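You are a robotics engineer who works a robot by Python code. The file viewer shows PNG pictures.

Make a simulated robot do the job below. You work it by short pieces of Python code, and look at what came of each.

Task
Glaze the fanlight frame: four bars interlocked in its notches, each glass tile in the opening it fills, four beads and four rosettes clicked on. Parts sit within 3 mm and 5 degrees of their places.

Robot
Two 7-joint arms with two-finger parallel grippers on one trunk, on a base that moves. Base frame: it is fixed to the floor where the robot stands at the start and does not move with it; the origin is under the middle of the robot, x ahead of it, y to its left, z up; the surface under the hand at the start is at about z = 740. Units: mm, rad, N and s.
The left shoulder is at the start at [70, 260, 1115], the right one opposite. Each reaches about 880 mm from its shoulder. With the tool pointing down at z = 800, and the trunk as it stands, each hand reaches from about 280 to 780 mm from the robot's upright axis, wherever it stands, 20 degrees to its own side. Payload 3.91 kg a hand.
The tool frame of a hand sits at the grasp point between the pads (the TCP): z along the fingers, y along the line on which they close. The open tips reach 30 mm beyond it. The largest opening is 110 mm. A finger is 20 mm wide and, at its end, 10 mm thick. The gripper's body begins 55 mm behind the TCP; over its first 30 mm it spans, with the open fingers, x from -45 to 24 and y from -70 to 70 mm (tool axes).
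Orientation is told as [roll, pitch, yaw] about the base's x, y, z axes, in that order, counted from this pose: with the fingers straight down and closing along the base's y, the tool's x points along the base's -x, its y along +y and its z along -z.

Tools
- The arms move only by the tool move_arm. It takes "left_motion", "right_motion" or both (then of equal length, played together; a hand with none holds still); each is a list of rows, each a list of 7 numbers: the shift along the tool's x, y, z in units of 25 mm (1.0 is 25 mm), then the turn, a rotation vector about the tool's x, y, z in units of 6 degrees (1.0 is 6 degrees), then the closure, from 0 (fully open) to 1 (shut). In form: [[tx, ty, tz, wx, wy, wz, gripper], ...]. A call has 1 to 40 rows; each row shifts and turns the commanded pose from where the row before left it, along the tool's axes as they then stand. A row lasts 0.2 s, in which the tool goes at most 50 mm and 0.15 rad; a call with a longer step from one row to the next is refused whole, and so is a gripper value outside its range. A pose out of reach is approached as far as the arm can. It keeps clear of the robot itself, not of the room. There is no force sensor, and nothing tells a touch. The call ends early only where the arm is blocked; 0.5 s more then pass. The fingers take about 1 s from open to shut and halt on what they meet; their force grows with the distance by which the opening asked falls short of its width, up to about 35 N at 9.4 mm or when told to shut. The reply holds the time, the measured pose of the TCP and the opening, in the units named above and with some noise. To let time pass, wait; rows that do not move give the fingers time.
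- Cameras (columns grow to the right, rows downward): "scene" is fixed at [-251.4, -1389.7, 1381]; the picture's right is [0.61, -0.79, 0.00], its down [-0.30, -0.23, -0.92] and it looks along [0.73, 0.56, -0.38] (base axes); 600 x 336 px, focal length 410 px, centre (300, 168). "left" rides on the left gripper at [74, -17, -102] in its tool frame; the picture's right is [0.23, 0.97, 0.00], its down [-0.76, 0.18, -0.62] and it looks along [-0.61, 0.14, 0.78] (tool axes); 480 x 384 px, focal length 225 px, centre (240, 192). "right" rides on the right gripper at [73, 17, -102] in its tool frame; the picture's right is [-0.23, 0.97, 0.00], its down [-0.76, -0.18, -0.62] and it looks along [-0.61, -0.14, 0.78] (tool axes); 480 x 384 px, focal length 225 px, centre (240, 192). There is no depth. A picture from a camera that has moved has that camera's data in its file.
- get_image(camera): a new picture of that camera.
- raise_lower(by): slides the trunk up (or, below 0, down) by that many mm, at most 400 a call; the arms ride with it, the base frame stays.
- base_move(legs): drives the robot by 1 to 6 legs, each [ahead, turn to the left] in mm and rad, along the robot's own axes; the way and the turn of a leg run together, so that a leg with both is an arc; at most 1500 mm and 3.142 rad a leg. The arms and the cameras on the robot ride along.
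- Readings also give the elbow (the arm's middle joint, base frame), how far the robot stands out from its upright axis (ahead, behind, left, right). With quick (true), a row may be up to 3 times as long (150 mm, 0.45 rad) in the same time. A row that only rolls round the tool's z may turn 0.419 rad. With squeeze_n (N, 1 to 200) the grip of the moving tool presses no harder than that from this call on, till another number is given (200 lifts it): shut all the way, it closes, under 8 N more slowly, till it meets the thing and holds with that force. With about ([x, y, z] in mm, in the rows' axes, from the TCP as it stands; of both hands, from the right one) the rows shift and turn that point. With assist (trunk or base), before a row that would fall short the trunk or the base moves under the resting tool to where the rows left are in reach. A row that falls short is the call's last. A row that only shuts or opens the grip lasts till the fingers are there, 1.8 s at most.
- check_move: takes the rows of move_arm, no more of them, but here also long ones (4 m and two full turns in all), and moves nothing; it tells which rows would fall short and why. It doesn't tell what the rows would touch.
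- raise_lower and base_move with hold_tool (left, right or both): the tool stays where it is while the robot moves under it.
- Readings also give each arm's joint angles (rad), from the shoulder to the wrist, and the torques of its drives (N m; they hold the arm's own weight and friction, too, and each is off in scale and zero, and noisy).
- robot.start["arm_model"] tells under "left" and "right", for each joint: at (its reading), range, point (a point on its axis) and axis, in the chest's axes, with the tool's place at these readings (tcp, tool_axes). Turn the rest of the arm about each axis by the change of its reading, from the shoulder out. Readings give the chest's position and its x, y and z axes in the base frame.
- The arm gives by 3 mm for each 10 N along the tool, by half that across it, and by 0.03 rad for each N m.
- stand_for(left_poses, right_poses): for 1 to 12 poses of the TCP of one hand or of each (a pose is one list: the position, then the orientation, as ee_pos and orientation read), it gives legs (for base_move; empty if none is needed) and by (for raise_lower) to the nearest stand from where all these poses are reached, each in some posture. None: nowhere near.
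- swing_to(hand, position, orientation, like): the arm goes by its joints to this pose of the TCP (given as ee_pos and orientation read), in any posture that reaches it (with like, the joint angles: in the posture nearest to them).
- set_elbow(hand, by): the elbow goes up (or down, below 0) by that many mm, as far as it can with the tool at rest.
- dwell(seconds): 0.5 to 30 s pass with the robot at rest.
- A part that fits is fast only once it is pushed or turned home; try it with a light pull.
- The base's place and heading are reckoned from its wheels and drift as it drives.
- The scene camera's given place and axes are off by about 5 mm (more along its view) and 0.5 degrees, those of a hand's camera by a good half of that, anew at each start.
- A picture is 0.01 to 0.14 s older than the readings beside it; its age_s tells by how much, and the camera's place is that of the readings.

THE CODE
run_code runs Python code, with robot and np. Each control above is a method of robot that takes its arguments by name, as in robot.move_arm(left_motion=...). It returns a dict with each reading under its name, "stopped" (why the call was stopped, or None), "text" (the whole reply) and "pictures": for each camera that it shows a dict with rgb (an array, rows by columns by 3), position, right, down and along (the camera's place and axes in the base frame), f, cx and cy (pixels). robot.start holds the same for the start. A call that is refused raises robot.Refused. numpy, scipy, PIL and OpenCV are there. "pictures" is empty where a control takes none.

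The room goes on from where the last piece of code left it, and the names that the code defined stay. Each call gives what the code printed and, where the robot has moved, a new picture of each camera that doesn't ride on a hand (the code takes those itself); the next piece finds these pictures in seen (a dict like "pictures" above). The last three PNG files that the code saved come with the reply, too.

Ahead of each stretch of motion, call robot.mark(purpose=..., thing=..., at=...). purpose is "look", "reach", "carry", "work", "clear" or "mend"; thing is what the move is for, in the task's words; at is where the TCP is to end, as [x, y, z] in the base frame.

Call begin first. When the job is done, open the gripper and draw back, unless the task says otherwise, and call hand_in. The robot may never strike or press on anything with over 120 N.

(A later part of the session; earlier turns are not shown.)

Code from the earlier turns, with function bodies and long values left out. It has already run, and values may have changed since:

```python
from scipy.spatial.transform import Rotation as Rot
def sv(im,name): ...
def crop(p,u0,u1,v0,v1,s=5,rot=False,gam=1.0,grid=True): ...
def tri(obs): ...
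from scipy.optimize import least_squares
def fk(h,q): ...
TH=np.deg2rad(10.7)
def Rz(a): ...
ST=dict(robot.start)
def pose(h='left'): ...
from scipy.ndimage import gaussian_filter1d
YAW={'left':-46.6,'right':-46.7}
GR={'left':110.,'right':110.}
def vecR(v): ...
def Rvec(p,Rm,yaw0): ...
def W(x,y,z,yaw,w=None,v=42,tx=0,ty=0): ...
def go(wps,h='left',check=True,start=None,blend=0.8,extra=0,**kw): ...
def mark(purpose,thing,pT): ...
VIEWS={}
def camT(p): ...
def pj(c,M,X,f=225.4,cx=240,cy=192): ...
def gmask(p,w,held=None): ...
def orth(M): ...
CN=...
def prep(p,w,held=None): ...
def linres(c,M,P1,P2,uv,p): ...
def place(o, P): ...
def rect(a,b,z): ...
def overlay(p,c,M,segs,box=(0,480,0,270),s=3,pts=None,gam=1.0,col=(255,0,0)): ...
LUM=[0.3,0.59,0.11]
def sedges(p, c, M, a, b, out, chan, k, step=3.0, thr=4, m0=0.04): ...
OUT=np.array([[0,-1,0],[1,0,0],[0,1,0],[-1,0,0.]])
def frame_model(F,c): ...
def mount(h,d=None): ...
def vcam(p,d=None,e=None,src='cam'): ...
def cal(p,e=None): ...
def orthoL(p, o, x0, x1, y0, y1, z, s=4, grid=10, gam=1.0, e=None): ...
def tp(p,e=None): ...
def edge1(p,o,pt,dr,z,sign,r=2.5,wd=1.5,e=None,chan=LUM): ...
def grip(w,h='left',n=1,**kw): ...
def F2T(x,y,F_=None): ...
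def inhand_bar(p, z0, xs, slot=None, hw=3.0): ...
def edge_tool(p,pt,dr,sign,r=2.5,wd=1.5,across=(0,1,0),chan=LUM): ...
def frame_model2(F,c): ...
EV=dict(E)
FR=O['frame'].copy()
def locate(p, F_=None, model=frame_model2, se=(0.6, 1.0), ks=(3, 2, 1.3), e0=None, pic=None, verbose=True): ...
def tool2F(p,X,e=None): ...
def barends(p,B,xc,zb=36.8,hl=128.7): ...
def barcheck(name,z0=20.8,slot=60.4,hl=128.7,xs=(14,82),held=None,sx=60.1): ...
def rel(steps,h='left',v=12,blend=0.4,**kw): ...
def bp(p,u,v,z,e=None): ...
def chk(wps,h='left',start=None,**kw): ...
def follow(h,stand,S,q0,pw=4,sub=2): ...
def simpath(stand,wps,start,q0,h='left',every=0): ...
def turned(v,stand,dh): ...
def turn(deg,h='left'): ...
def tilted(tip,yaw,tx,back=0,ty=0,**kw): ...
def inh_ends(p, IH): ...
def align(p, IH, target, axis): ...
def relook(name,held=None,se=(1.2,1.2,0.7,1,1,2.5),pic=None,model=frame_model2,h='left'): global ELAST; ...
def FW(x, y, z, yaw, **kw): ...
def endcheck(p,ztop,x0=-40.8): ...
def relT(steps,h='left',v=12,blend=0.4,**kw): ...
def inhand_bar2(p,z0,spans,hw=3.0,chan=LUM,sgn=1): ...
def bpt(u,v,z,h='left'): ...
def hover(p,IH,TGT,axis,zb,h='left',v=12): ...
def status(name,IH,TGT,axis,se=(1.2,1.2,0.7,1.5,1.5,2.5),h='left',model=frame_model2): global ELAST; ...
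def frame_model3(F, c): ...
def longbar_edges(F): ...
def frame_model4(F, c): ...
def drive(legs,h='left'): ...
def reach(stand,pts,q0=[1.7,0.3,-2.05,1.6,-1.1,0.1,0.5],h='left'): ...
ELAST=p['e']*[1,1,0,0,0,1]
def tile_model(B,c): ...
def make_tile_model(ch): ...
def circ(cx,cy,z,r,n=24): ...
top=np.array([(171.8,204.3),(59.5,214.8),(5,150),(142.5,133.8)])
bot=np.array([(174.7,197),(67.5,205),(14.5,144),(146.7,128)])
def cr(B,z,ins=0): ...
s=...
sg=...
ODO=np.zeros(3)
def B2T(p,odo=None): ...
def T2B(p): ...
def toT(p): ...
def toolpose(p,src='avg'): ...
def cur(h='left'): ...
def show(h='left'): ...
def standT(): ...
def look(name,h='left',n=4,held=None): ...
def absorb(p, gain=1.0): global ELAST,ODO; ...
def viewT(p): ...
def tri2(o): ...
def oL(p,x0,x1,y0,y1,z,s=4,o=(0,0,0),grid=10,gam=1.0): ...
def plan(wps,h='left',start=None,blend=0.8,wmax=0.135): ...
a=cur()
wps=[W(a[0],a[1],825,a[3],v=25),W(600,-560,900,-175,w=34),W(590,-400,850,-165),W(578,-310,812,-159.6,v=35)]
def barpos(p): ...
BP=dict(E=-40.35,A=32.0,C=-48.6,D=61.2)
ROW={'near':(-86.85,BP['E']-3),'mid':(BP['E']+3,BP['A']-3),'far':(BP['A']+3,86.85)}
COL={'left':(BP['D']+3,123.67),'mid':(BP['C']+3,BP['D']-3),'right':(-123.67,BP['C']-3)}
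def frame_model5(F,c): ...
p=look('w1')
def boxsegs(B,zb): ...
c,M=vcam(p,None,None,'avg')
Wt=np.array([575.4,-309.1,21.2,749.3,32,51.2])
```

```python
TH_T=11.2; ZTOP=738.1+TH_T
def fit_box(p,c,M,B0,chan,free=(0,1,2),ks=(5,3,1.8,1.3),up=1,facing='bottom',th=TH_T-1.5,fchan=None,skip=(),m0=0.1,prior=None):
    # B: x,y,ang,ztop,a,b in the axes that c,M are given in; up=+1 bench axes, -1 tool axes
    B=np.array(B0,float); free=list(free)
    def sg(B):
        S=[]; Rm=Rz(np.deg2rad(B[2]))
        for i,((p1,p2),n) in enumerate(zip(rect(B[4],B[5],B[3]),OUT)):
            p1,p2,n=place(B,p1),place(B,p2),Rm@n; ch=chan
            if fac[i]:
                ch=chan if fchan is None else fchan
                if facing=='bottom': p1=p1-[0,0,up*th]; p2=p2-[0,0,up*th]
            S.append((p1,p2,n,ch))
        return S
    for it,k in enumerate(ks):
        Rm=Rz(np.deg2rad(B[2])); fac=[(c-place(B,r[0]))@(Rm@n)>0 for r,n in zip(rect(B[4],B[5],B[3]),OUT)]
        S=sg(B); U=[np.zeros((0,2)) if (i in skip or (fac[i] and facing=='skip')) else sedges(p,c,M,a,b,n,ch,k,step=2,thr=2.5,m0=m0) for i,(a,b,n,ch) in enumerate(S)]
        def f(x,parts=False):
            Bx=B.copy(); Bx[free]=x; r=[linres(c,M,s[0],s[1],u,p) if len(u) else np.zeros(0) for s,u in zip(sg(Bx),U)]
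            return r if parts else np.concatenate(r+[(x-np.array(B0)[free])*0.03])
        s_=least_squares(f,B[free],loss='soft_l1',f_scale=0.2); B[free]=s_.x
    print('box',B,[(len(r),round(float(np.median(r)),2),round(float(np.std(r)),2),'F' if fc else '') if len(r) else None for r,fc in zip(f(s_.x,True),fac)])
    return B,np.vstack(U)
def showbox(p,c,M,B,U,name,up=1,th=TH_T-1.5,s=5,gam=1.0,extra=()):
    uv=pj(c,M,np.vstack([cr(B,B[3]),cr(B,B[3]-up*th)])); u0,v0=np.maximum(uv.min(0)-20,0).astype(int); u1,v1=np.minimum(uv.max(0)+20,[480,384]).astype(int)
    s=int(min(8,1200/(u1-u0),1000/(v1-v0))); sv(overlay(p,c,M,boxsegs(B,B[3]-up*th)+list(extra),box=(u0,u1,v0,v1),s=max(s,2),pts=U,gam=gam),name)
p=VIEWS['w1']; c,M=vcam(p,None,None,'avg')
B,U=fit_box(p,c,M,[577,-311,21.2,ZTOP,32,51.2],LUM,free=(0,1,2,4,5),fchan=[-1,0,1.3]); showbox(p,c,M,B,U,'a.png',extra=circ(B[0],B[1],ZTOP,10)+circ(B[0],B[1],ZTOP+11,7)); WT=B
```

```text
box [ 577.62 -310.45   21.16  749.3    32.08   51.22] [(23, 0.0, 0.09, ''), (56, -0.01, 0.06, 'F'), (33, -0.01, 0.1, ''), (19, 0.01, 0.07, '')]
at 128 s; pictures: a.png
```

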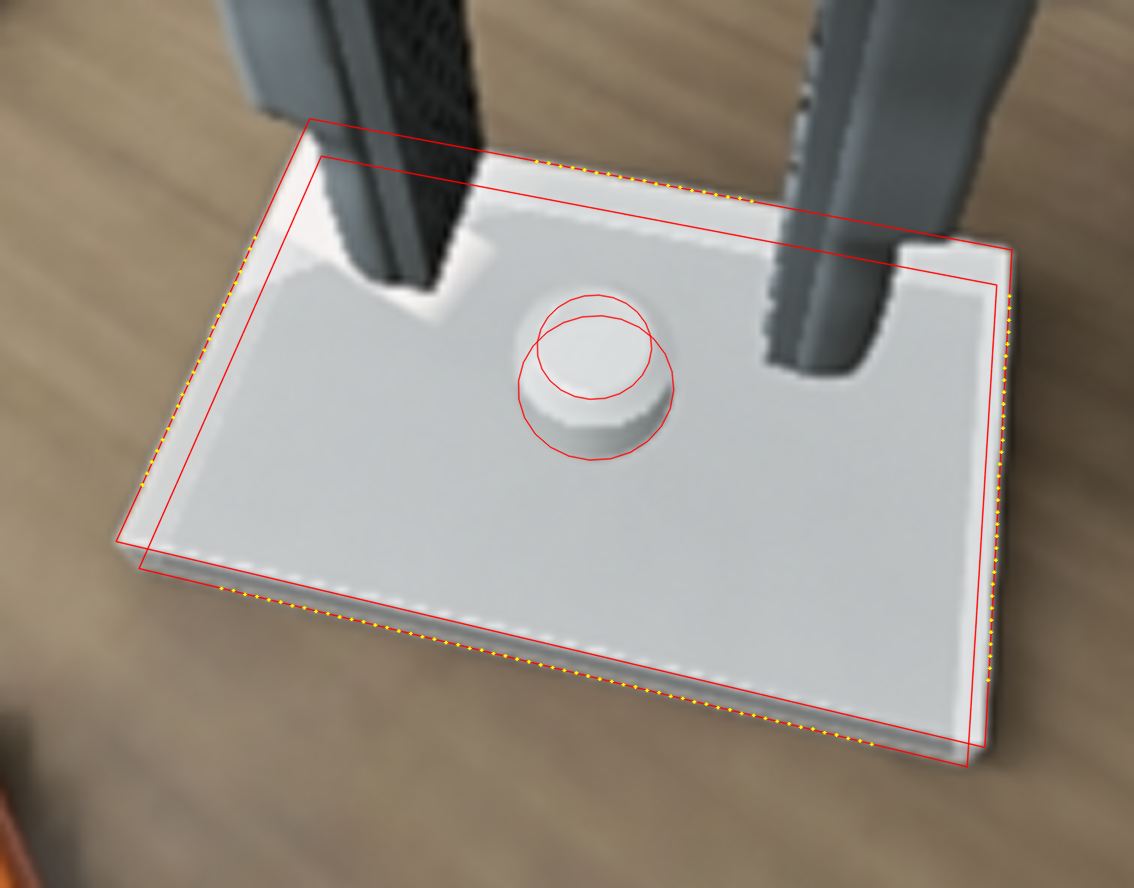

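```python
def pick_knob(B,yaw,name,p,z=781.2,**kw):
    go([W(B[0],B[1],z+16,yaw,v=16),W(B[0],B[1],z,yaw,v=12)],start=tp(p),blend=0.5,check=False)
    grip(0,**kw); q=look(name); print('tool',tp(q)); return q
def inhand_tile(p,a,b,z0,chan,fchan=None,free=(0,1,2),B0=(0,0,0),pic=None,**kw):
    c,M=mount('left'); q=dict(p); q['mask']=gmask(p,p['w'])
    B,U=fit_box(q,c,M,[B0[0],B0[1],B0[2],z0,a,b],chan,free=free,up=-1,fchan=fchan,**kw)
    if pic: showbox(q,c,M,B,U,pic,up=-1)
    return B
p=pick_knob(WT,-180+WT[2],'w2',VIEWS['w1'])
z0=tp(p)[2]-ZTOP; print(z0)
BH=inhand_tile(p,32.08,51.22,z0,LUM,[-1,0,1.3],free=(0,1,2,3),pic='a.png')
```

```text
rows 4 err [1.11, -3.16, 0.4, -0.3, 0.0, 0.0]
left t 128.6 T [ 578.73 -313.61  781.6  -159.14    0.      0.  ] w 34.4 q [1.534, 0.654, -2.119, 2.323, -1.152, -0.4, 1.14] elb [ 755. -191. 1139.] chest 1169.4
left t 129.7 T [ 578.5  -313.77  781.8  -158.62    0.02   -0.05] w 19.3 q [1.536, 0.654, -2.119, 2.323, -1.154, -0.4, 1.15] elb [ 755. -191. 1139.] chest 1169.3
tool [ 578.91 -313.17  782.1  -158.58    0.02   -0.08]
32.80233214898408
box [ 0.06  0.3   0.06 33.12 32.08 51.22] [(36, -0.0, 0.11, ''), (66, 0.01, 0.07, 'F'), (29, 0.02, 0.09, ''), (9, -0.04, 0.07, '')]
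at 130 s; pictures: scene, a.png
```

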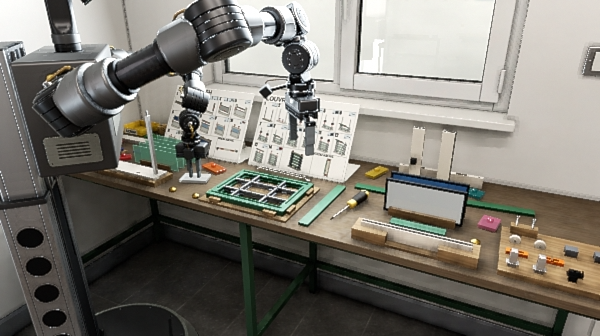

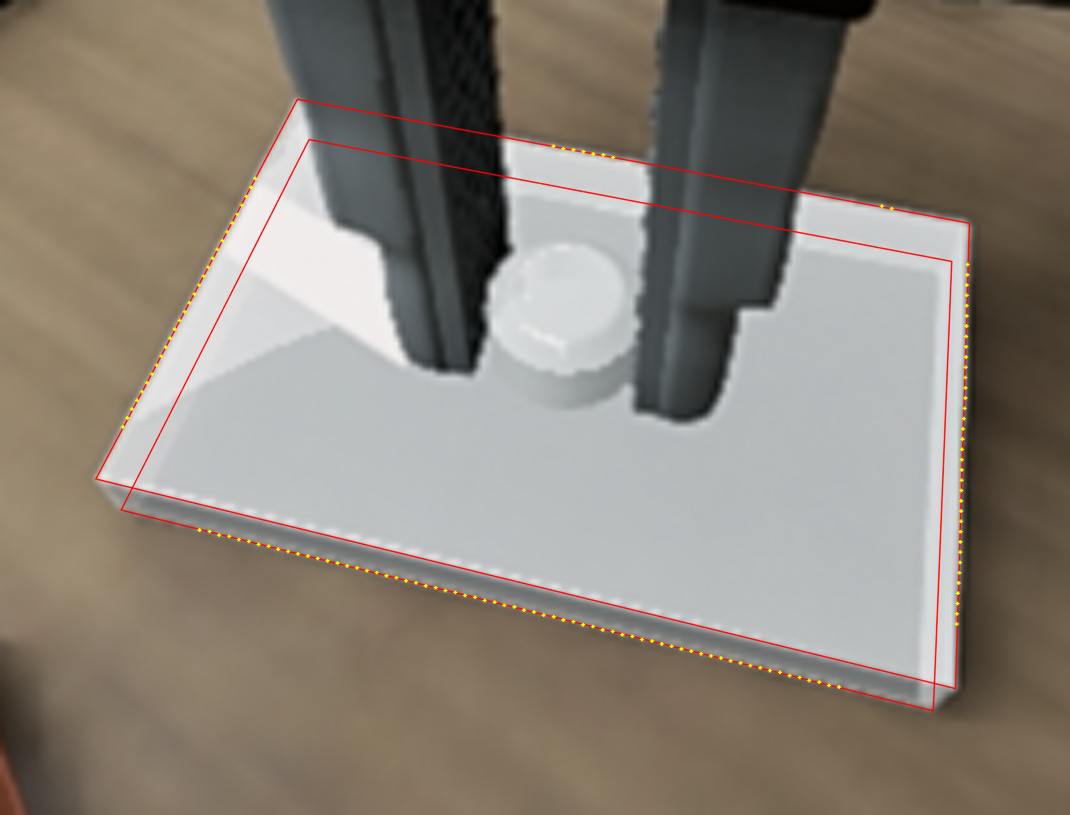

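```python
DL={'left':np.zeros(6)}
def mv(wps,p=None,K=None,h='left',**kw):
    # free-air move planned from the estimated commanded pose
    a=(cur(h) if p is None else tp(p,p.get('e')))+DL[h]; a0=a.copy()
    r=go(wps,h,start=a,**kw)
    if r is None: return None
    E=wps[-1]['v6']; dist=np.linalg.norm(E[:3]-a0[:3]); K=(0.3 if dist>50 else 0.5) if K is None else K
    off=np.zeros(6)
    if p is not None and p.get('e') is not None and np.allclose(p['odo'],ODO): off=tp(p,p['e'])-tp(p)
    DL[h]=(1-K)*(E-cur(h)-off); return r
def opening(row,col): return np.array([np.mean(ROW[row]),np.mean(COL[col])])
def tile_target(BH,tc,yaw,zb):
    # TCP waypoint that puts the held tile's centre over frame point tc, bottom at zb, square to the frame
    y=yaw+FR[2]+BH[2]; Rm=vecR([0,0,0,y,0,0]); c=place(FR,[tc[0],tc[1],zb]); t=c-Rm@[BH[0],BH[1],BH[3]+TH_T]; return np.r_[t,y]
def heldbox(BH): return [np.vstack([cr(BH,BH[3]),cr(BH,BH[3]+TH_T)])]
def tile_status(name,BH,tc,chan,fchan,first=False,pic=None,model=None):
    p=look(name,held=heldbox(BH)); model=frame_model5 if model is None else model
    if first: locate(p,se=(6,6,0.6,1,1,10),ks=(9,6,3),model=frame_model); locate(p,se=(6,6,0.6,1,1,10),ks=(2.5,1.5),e0=p['e'],model=model,pic=pic)
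    else: locate(p,se=(1.5,1.5,0.7,1.5,1.5,2.5),ks=(2.5,1.5),model=model,pic=pic)
    Cn=tool2F(p,cr(BH,BH[3]+TH_T)); ce=Cn.mean(0); d=Cn[3]-Cn[0]; ang=(np.rad2deg(np.arctan2(d[1],d[0]))+45)%90-45
    print(name,'off',ce[:2]-tc,'ang %.2f'%ang,'corner z',Cn[:,2],'w',ST['left_width']); return p,ce,ang,Cn
tc=opening('mid','mid'); t=tile_target(BH,tc,-180,775)
mark('carry','white tile',np.r_[t[:2],799])
a=cur(); DL['left']=np.array([-0.5,1.2,-0.3,0,0,0])
mv([W(a[0],a[1]-5,826,a[3],v=20),W(t[0],t[1]+25,830,t[3]),W(*t,v=15)],extra=1)
p,ce,ang,Cn=tile_status('w3',BH,tc,LUM,None,first=True,pic='a.png')
BH2=inhand_tile(p,32.08,51.22,BH[3],LUM,[-1,0,1.3],free=(0,1,2),B0=BH[:3],ks=(2,1.3),pic='b.png')
```

```text
rows 14 err [-0.53, 0.34, -1.02, 0.09, -0.05, -0.23]
left t 132.7 T [ 571.25 -600.47  818.3  -179.08   -0.05   -0.23] w 19.3 q [1.62, 0.03, -2.007, 1.421, -1.148, 0.106, 0.604] elb [ 642. -395. 1176.] chest 1170.7
locate e [ 0.31 -0.78 -0.59  0.65  0.81 -1.9 ] sd [0.1  0.15 0.06 0.83 0.82 0.87] n 287 med|r| 0.08
locate e [ 0.44 -0.64 -0.62  0.11  0.91 -2.81] sd [0.05 0.05 0.04 0.43 0.66 0.28] n 676 med|r| 0.09
w3 off [-0.26  0.3 ] ang -0.07 corner z [773.88 773.92 774.08 774.05] w 19.3
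box [ 0.1   0.44  0.07 33.12 32.08 51.22] [(36, 0.1, 0.1, ''), (66, 0.01, 0.08, 'F'), (30, 0.28, 0.14, ''), (9, -0.04, 0.1, '')]
at 133 s; pictures: scene, a.png, b.png
```

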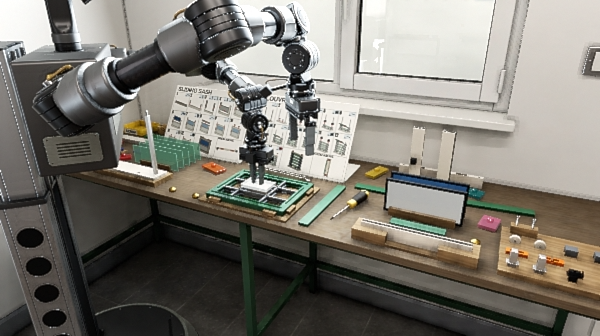

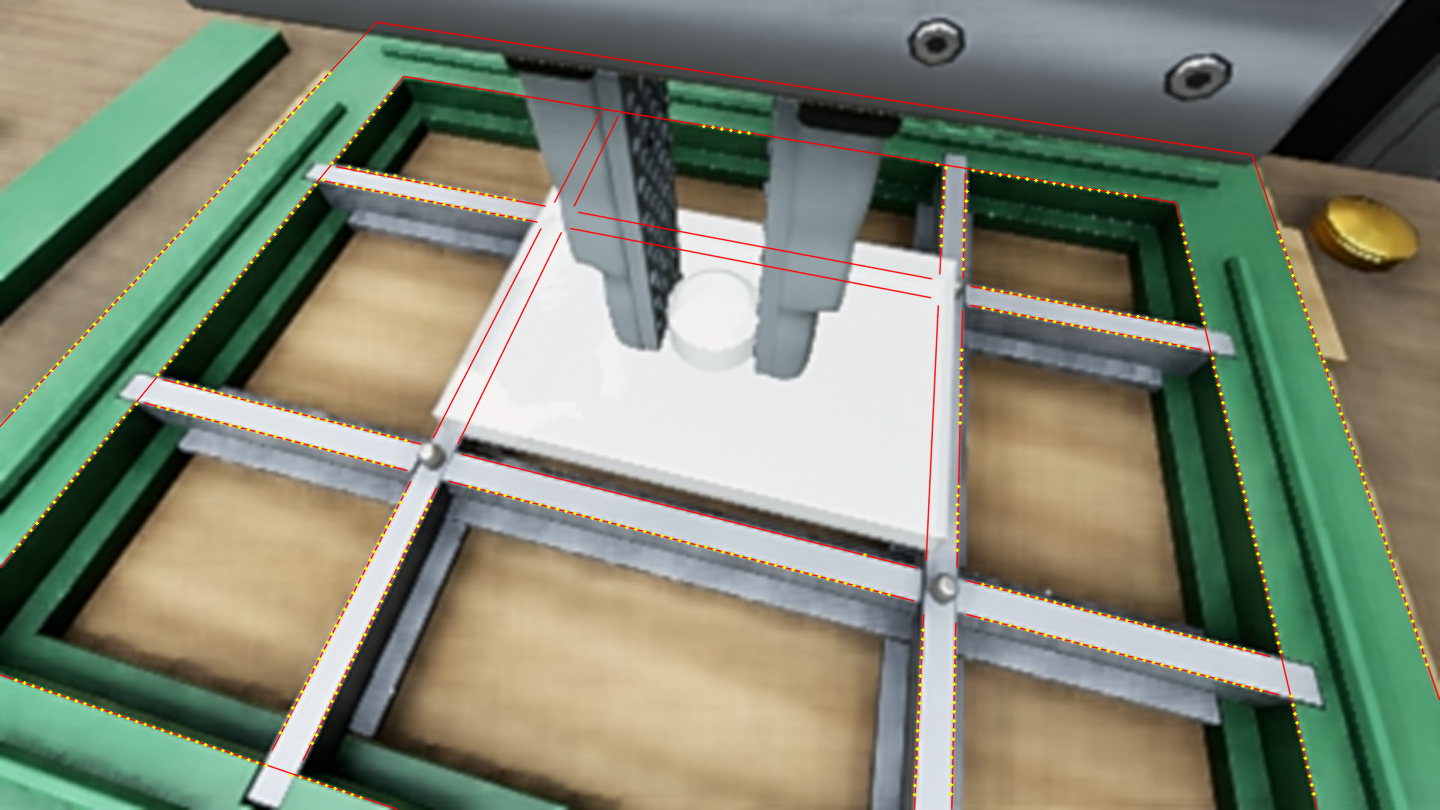

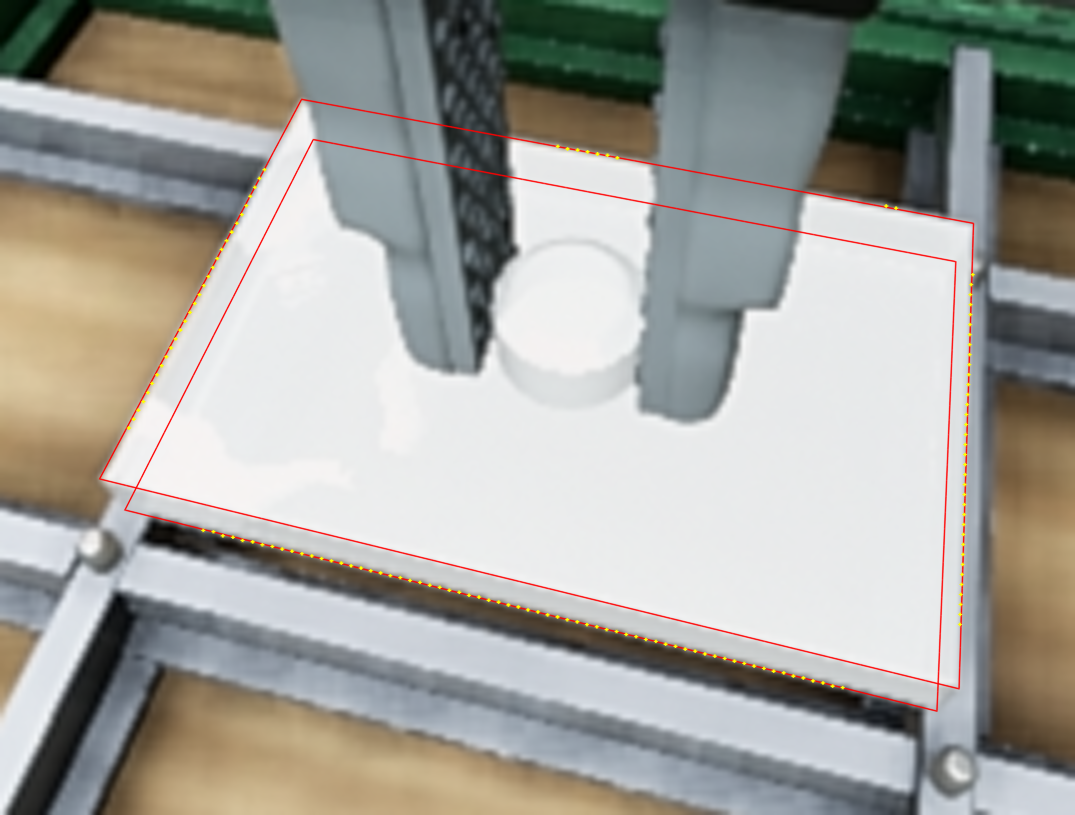

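```python
import inspect
print(FR,BP,ROW,COL,ODO,DL,tc,BH,TH_T)
show()
```

```text
[ 576.1  -607.35    0.78  766.7   112.94  149.73   86.85  123.67  -49.47   60.4   -40.     31.77    3.26    5.34] {'E': -40.35, 'A': 32.0, 'C': -48.6, 'D': 61.2} {'near': (-86.85, -43.35), 'mid': (-37.35, 29.0), 'far': (35.0, 86.85)} {'left': (64.2, 123.67), 'mid': (-45.6, 58.2), 'right': (-123.67, -51.6)} [-0.01  4.05  2.88] {'left': array([ 0.37, -0.24,  0.71, -0.06,  0.04,  0.16])} [-4.18  6.3 ] [ 0.06  0.3   0.06 33.12 32.08 51.22] 11.2
left t 132.7 T [ 571.25 -600.47  818.3  -179.08   -0.05   -0.23] w 19.3 q [1.62, 0.03, -2.007, 1.421, -1.148, 0.106, 0.604] elb [ 642. -395. 1176.] chest 1170.7
at 133 s; pictures: none, as the robot has not moved
```

```python
p=VIEWS['w3']; print(tp(p,p['e']))
t=tile_target(BH,tc,-180,754.7); print(t)
mark('carry','white glass tile',t)
a=cur(); rel([(0.2,-0.25,-11.0,0.05)],v=8,extra=1)
chW=LUM; fW=np.array([-1,0,1.3])
p,ce,ang,Cn=tile_status('w4',BH,tc,chW,fW,pic='a.png')
print(tp(p,p['e']))
B2=inhand_tile(p,BH[4],BH[5],BH[3],chW,fW,B0=BH[:3],pic='b.png')
```

```text
[ 571.4  -600.5   818.3  -179.24   -0.02   -0.15]
[ 571.78 -600.81  799.02 -179.17]
rows 4 err [-0.44, -0.42, -0.2, -0.05, -0.05, -0.34]
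left t 133.7 T [ 571.01 -601.14  807.1  -179.08   -0.05   -0.34] w 19.3 q [1.613, 0.019, -2.039, 1.407, -1.117, 0.108, 0.604] elb [ 645. -397. 1173.] chest 1170.3
locate e [ 0.44 -0.42 -0.31 -0.09  2.09 -3.47] sd [0.04 0.04 0.04 0.42 0.77 0.27] n 680 med|r| 0.09
w4 off [-0.1  -0.37] ang -0.10 corner z [762.73 762.85 763.1  762.98] w 19.3
[ 571.52 -601.14  807.23 -179.26   -0.06   -0.22]
box [-0.24  0.4   0.05 33.12 32.08 51.22] [(36, 0.2, 0.11, ''), (66, 0.01, 0.05, 'F'), (30, 0.68, 0.09, ''), (9, 0.26, 0.05, '')]
at 134 s; pictures: scene, a.png, b.png
```

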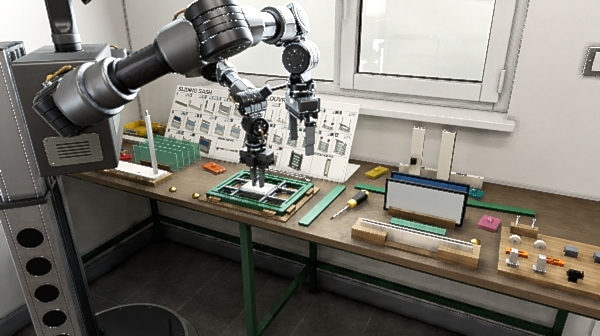

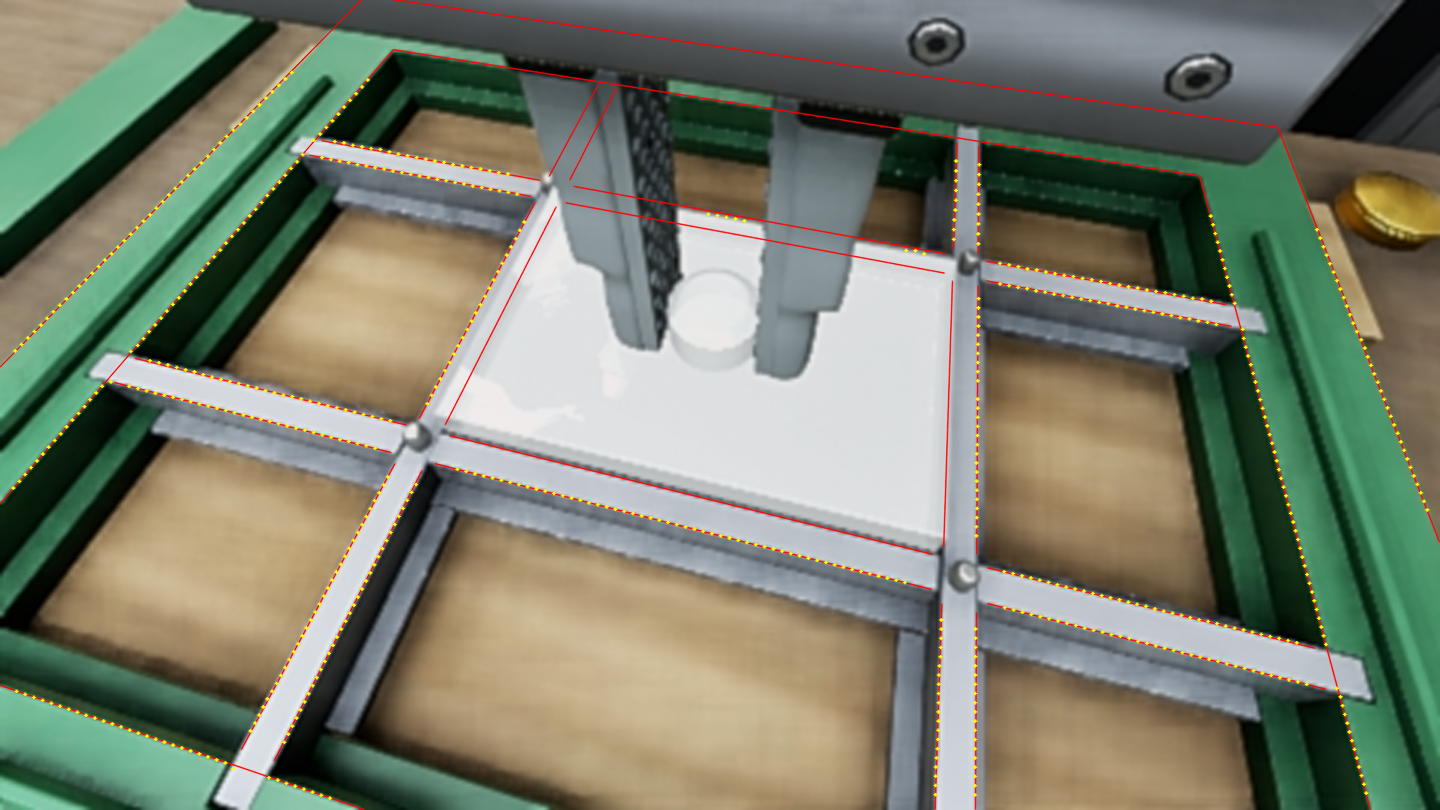

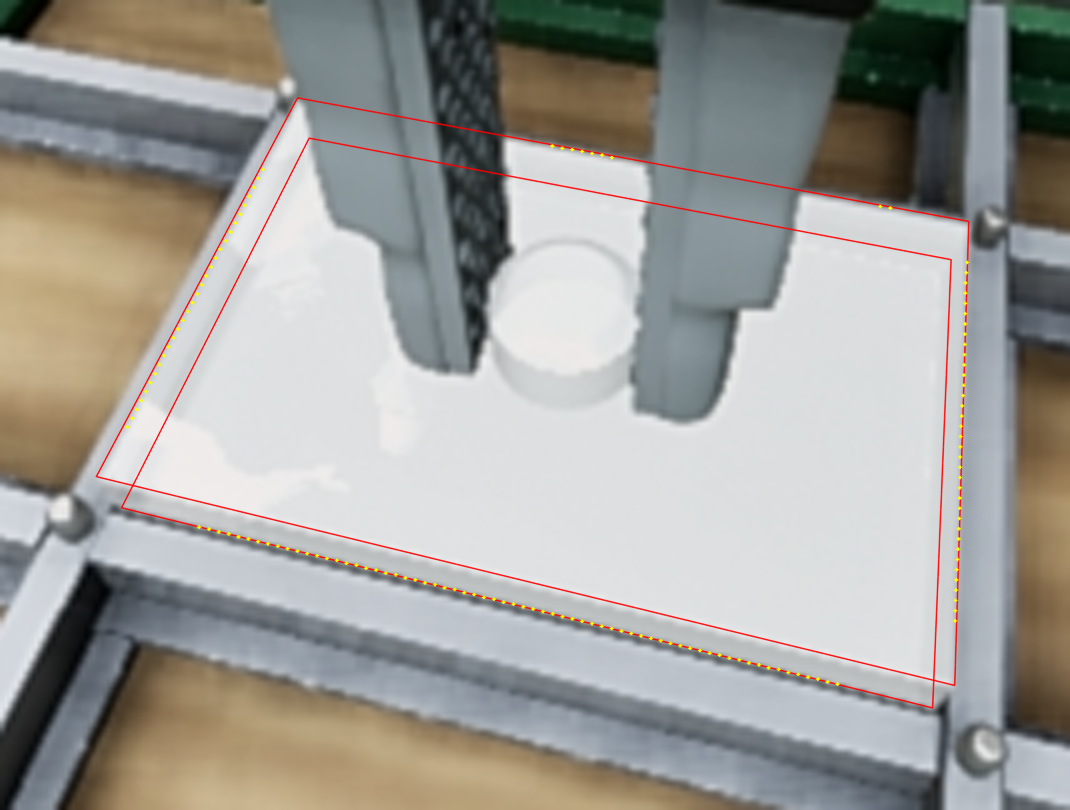

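```python
rel([(0,0.2,-9.6,0)],v=7,extra=1)
p,ce,ang,Cn=tile_status('w5',BH,tc,chW,fW)
print(tp(p,p['e']))
c,M=mount('left')
sv(overlay(p,c,M,boxsegs(BH,BH[3]+9.7)[:4],box=(100,400,50,250),s=4),'a.png')
sv(crop(p,100,400,50,250,4),'b.png')
```

```text
rows 4 err [1.34, 1.36, 0.5, 0.0, -0.05, -0.23]
left t 134.6 T [ 572.35 -599.57  798.   -179.08   -0.05   -0.23] w 19.3 q [1.597, 0.019, -2.046, 1.396, -1.108, 0.101, 0.595] elb [ 643. -399. 1165.] chest 1170.3
locate e [-0.07 -0.13  0.29  0.68  1.72 -1.58] sd [0.04 0.04 0.03 0.39 0.7  0.26] n 653 med|r| 0.08
w5 off [0.52 0.74] ang -0.07 corner z [754.68 754.69 754.86 754.85] w 19.3
[ 572.18 -600.06  799.09 -179.24   -0.     -0.15]
at 135 s; pictures: scene, a.png, b.png
```

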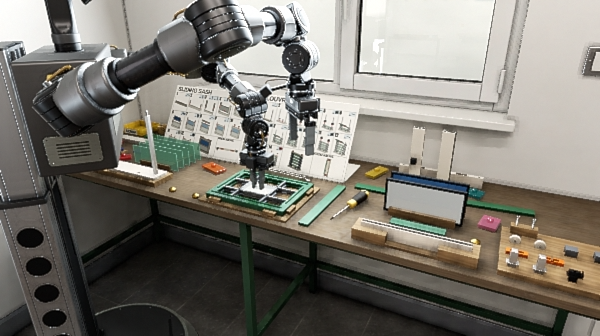

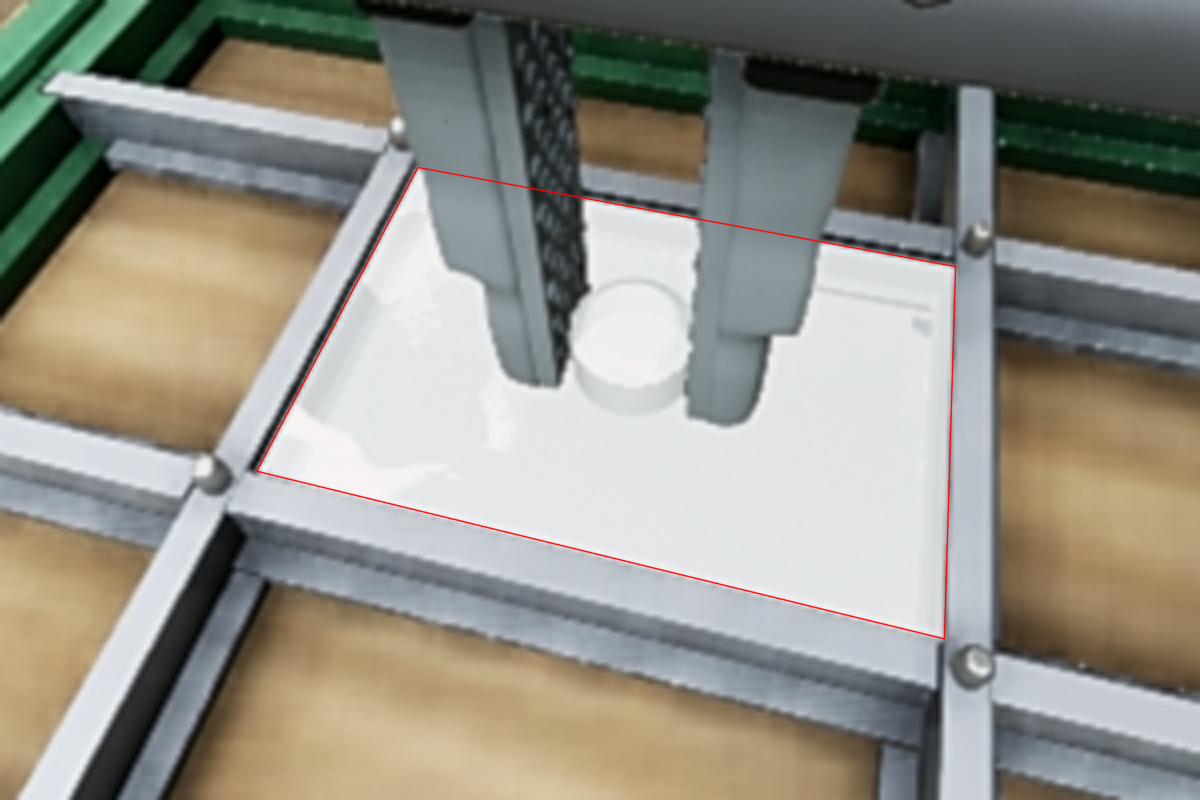

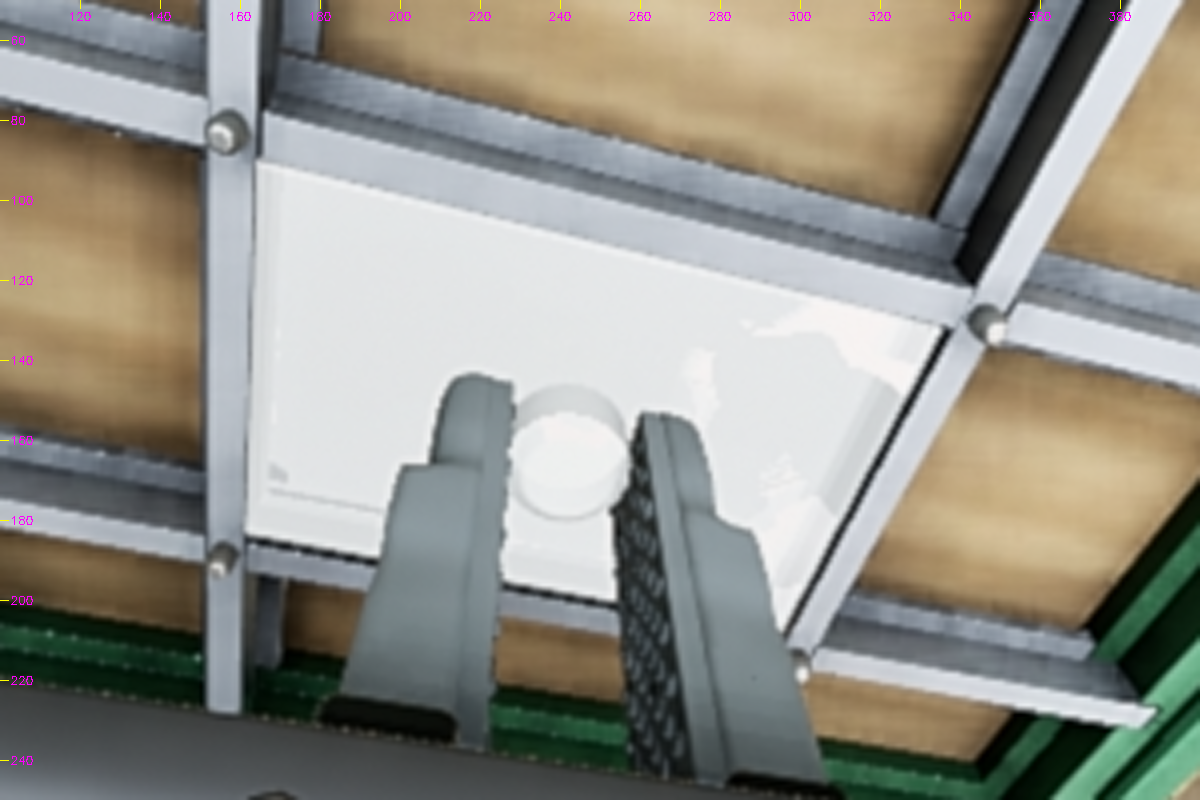

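```python
absorb(p)
mark('clear','white glass tile',[572,-600,825])
grip(34)
p=look('w6'); 
mark('reach','orange glass tile',[686,-311,812])
a=cur(); DL['left']=np.array([0,0,-0.6,0,0,0.])
wps=[W(a[0],a[1],a[2]+32,a[3],v=20),W(600,-520,842,-184),W(680,-335,835,-197),W(686,-311,812,-198.5,v=25)]
print(chk(wps)); print(simpath(standT(),wps,cur(),ST['left_joint angles']))
sv(crop(p,100,400,50,250,4),'b.png')
```

```text
left t 135.2 T [ 572.12 -599.97  797.7  -179.17    0.06   -0.23] w 34.0 q [1.595, 0.017, -2.046, 1.391, -1.108, 0.103, 0.593] elb [ 645. -398. 1165.] chest 1170.4
(12, 'every row is in reach')
{'bad': [], 'post': 94, 'wall': 498, 'q': array([ 1.65,  0.86, -2.07,  2.1 , -1.16, -0.17,  0.05]), 'elb': array([ 762.95, -113.04, 1175.51]), 'margin': array([1.23, 0.42, 0.46, 0.41, 0.31, 1.83, 2.36])}
at 135 s; pictures: scene, b.png
```

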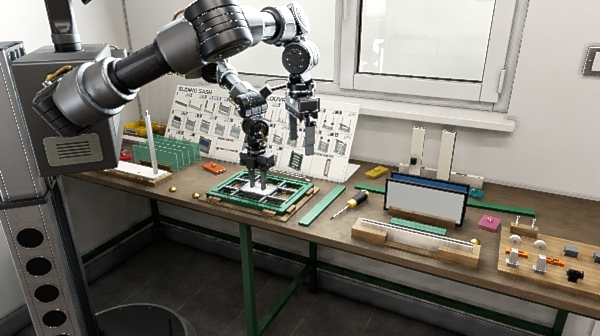

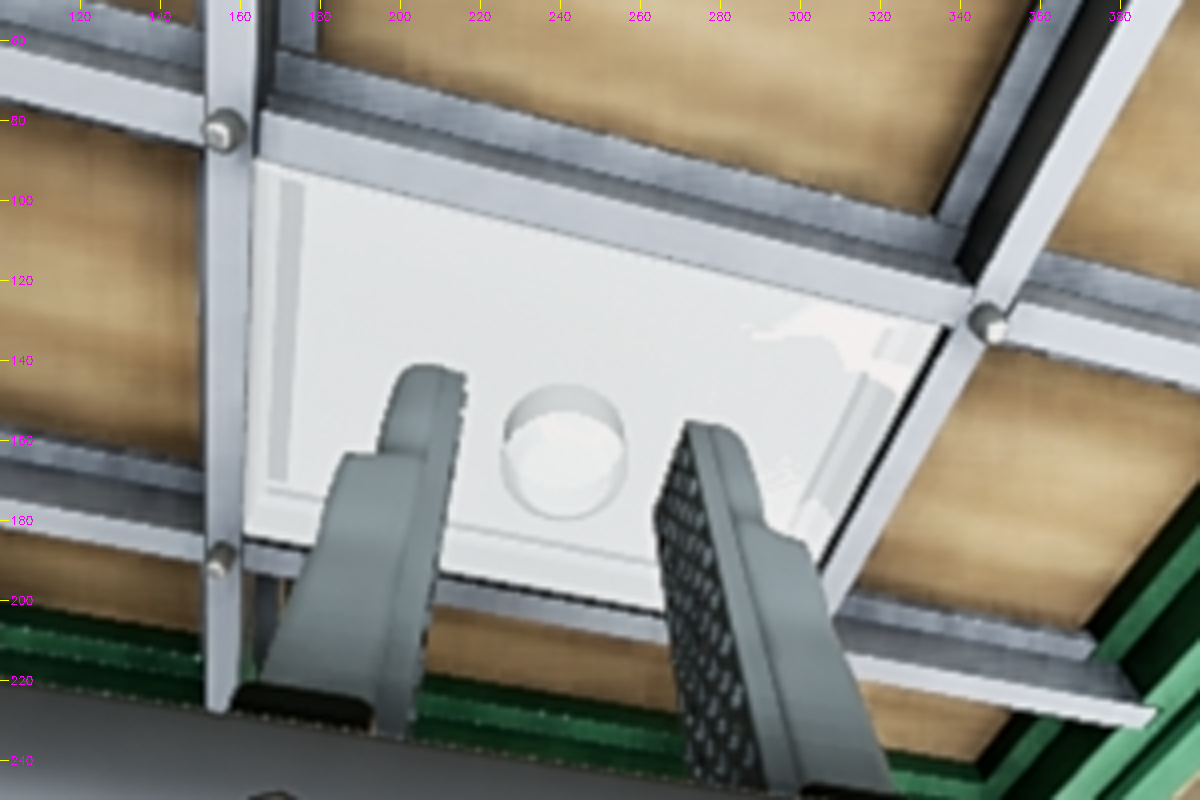

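```python
mv(wps,extra=1)
p=look('o1'); c,M=vcam(p,None,None,'avg')
chO=np.array([1,0,-1.])
B,U=fit_box(p,c,M,[686,-311,-18.5,749.3,25,51.2],chO,free=(0,1,2,4,5),ks=(9,6,3,1.8,1.3))
showbox(p,c,M,B,U,'a.png',extra=circ(B[0],B[1],760.3,10))
sv(crop(p,0,480,0,384,2),'b.png')
```

```text
rows 13 err [-0.15, -0.94, -2.0, -0.16, -0.04, -0.11]
left t 138.0 T [ 685.85 -311.94  810.   -198.66   -0.04   -0.11] w 34.0 q [1.676, 0.841, -2.138, 2.086, -1.105, -0.175, 0.044] elb [ 762. -118. 1186.] chest 1172.5
box [ 686.27 -312.18  -18.59  749.3    23.11   51.11] [(17, -0.02, 0.1, ''), (55, -0.01, 0.1, 'F'), (24, -0.0, 0.04, ''), (19, 0.01, 0.05, '')]
at 138 s; pictures: scene, a.png, b.png
```

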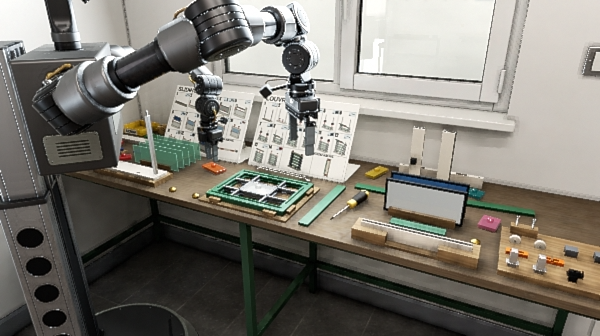

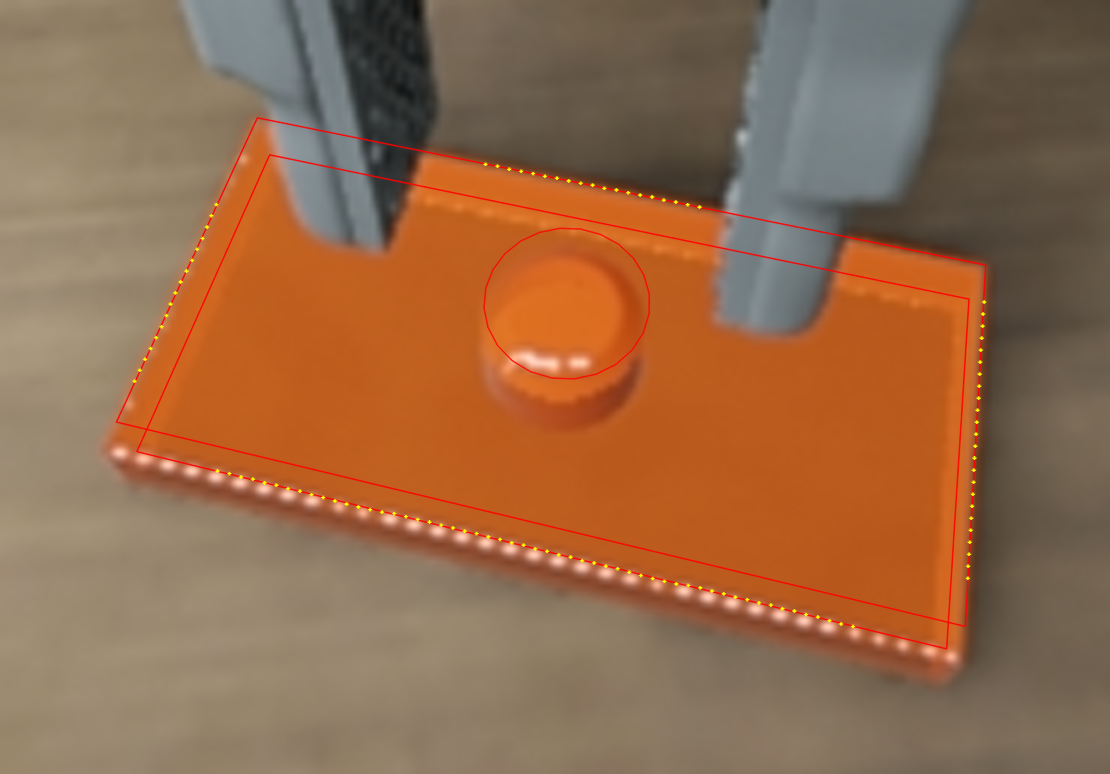

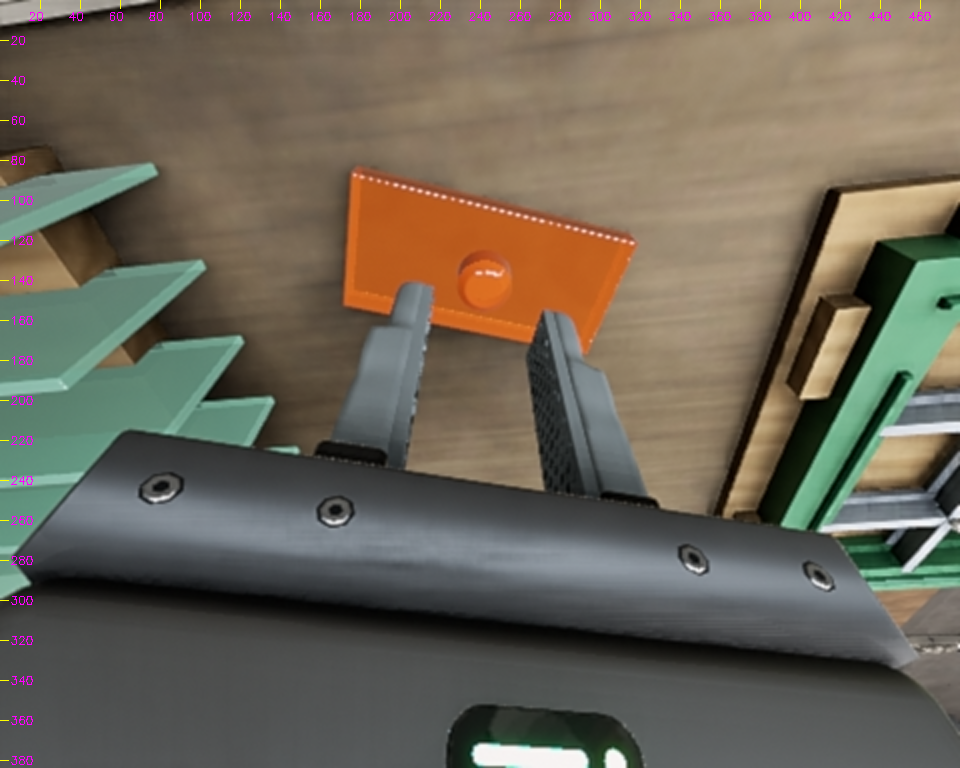

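```python
fO=np.array([1,-1.2,0.])
B,U=fit_box(p,c,M,[688.1,-312.8,-18.6,749.3,25,51.15],chO,free=(0,1,2,4,5),ks=(1.8,1.3,1.3),fchan=fO)
showbox(p,c,M,B,U,'a.png',extra=circ(B[0],B[1],760.3,10)+circ(B[0],B[1],749.3,10))
print(tp(p))
```

```text
box [ 688.13 -312.79  -18.69  749.3    25.07   51.11] [(19, 0.01, 0.09, ''), (56, -0.02, 0.07, 'F'), (26, -0.01, 0.04, ''), (19, -0.01, 0.06, '')]
[ 686.02 -311.72  811.52 -198.72   -0.03   -0.12]
at 138 s; pictures: a.png
```

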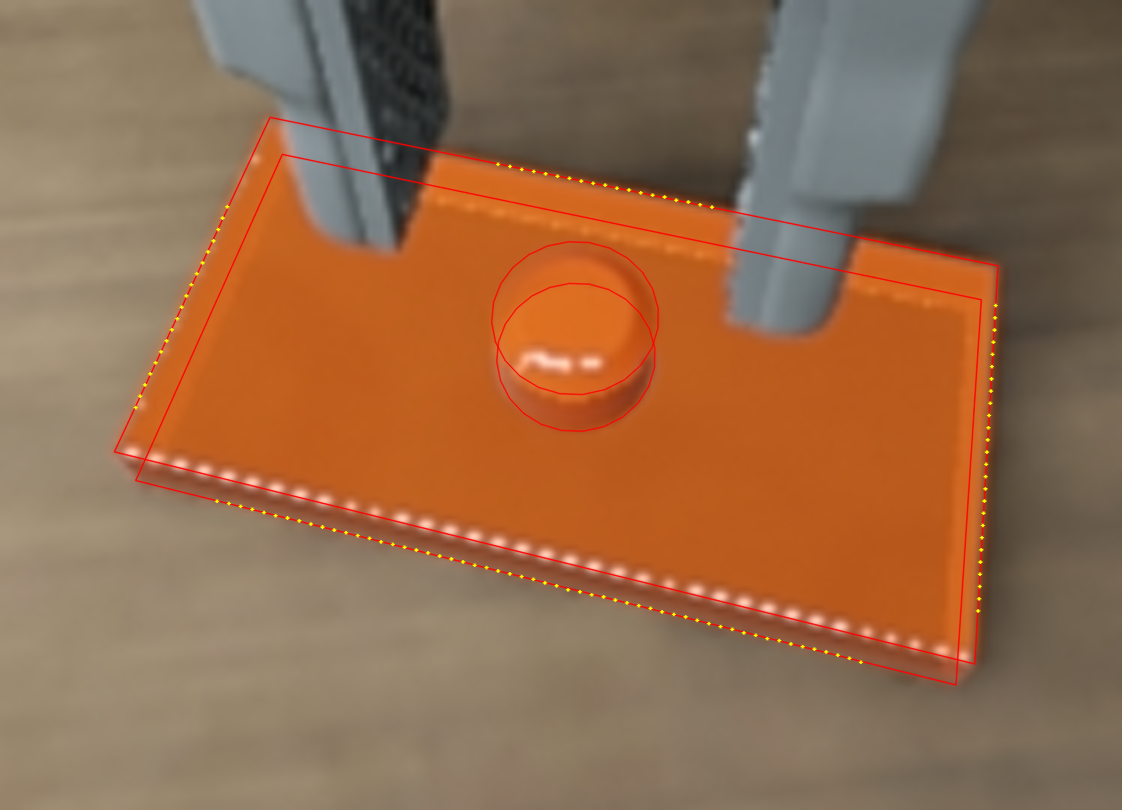

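```python
BO=B.copy()
mark('reach','orange glass tile',[B[0],B[1],782])
q=pick_knob(B,B[2]-180,'o2',p,z=781.8)
z0=tp(q)[2]-749.3
BH=inhand_tile(q,25.07,51.15,z0,chO,fO,pic='a.png')
```

```text
rows 4 err [0.34, 0.72, -1.3, 0.09, -0.23, 0.38]
left t 139.2 T [ 688.48 -312.07  780.5  -198.6    -0.23    0.38] w 34.0 q [1.6, 0.833, -2.142, 2.023, -1.054, -0.208, -0.01] elb [ 763. -119. 1165.] chest 1172.5
left t 140.0 T [ 688.55 -312.19  780.7  -198.6    -0.27    0.27] w 18.9 q [1.602, 0.833, -2.142, 2.023, -1.054, -0.208, -0.01] elb [ 764. -121. 1164.] chest 1172.5
tool [ 688.1  -312.26  781.67 -198.71   -0.25    0.27]
box [ 1.16  0.28  0.23 32.37 25.07 51.15] [(29, 0.21, 0.07, ''), (65, 0.03, 0.08, 'F'), (24, 1.13, 0.09, ''), (11, 0.55, 0.13, '')]
at 140 s; pictures: scene, a.png
```

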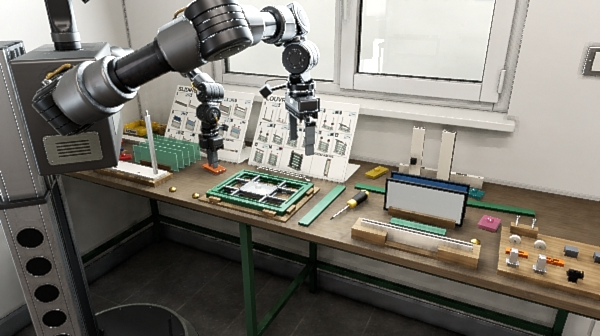

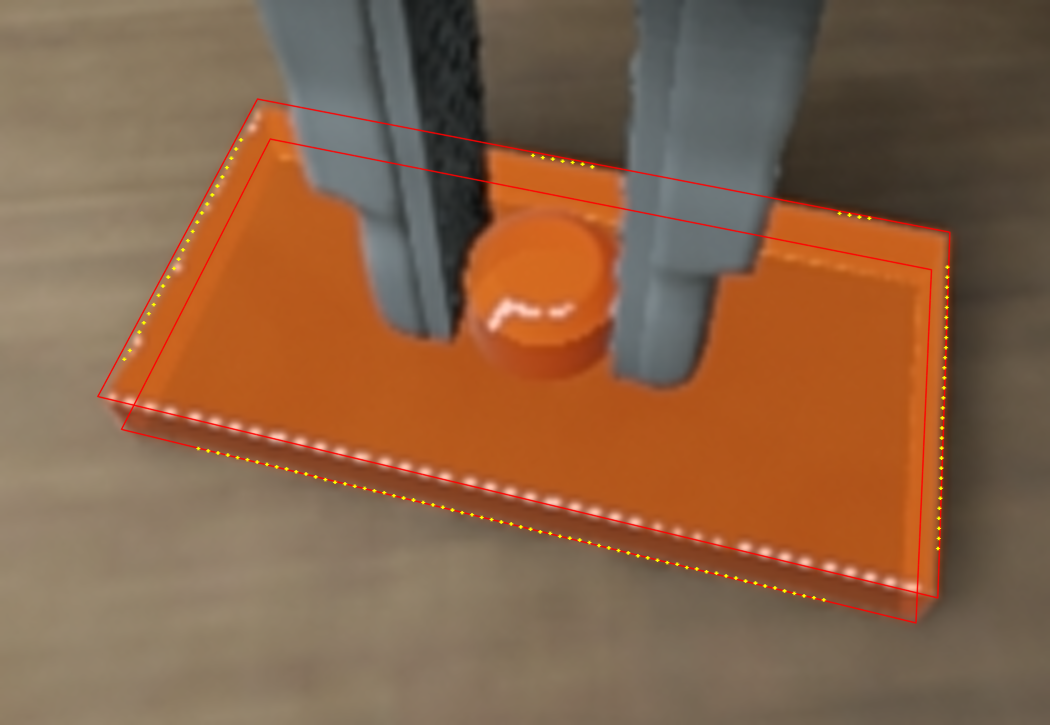

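```python
BH=inhand_tile(q,25.1,51.2,33,chO,fO,free=(0,1,2,3),B0=BH[:3],ks=(2,1.3))
tc=opening('far','mid'); t=tile_target(BH,tc,-180,774.5); print(t)
a=cur(); DL['left']=np.array([0,0,0.5,0,0,0.])
wps=[W(a[0],a[1],a[2]+35,a[3],v=22),W(675,-380,842,-194),W(t[0],t[1]+10,842,t[3]),W(*t,v=18)]
print(chk(wps)); print(simpath(standT(),wps,cur(),ST['left_joint angles']))
```

```text
box [ 0.64  0.09  0.2  33.78 25.1  51.2 ] [(28, 0.01, 0.07, ''), (64, 0.01, 0.08, 'F'), (25, -0.03, 0.21, ''), (10, 0.04, 0.13, '')]
[ 636.3  -600.14  819.48 -179.02]
(12, 'every row is in reach')
{'bad': [], 'post': 96, 'wall': 498, 'q': array([ 1.63,  0.08, -2.08,  1.28, -1.1 ,  0.2 ,  0.44]), 'elb': array([ 660.12, -383.84, 1181.62]), 'margin': array([1.23, 0.48, 0.46, 0.44, 0.31, 1.78, 2.52])}
at 140 s; pictures: scene
```

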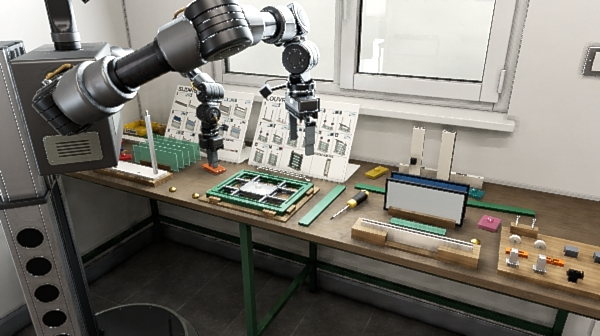

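```python
t=tile_target(BH,tc,-180,776); wps[-1]=W(*t,v=18)
mark('carry','orange glass tile',tile_target(BH,tc,-180,754.7))
mv(wps,extra=1)
p,ce,ang,Cn=tile_status('o3',BH,tc,chO,fO,first=True,pic='a.png')
BH2=inhand_tile(p,25.1,51.2,33.5,chO,fO,free=(0,1,2,3),B0=BH[:3],ks=(2,1.3),pic='b.png')
```

```text
rows 13 err [-0.52, -1.54, -0.38, -0.32, 0.17, 0.0]
left t 142.8 T [ 635.77 -601.68  820.6  -179.34    0.17    0.  ] w 18.9 q [1.597, 0.082, -2.009, 1.244, -1.166, 0.162, 0.387] elb [ 662. -384. 1172.] chest 1175.9
locate e [-0.01  0.67  0.25  0.51  0.23 -0.56] sd [6.   0.19 0.07 0.91 0.89 1.68] n 178 med|r| 0.09
locate e [ 0.33  0.7   0.25  0.34  0.09 -0.74] sd [0.1  0.1  0.07 0.63 0.89 0.71] n 302 med|r| 0.11
o3 off [-0.79 -0.51] ang -0.40 corner z [775.68 775.31 775.27 775.63] w 18.9
box [ 0.7   0.34  0.15 33.96 25.1  51.2 ] [(28, -0.04, 0.16, ''), (64, 0.05, 0.24, 'F'), (17, -0.1, 0.4, ''), (10, 0.44, 0.08, '')]
at 143 s; pictures: scene, a.png, b.png
```

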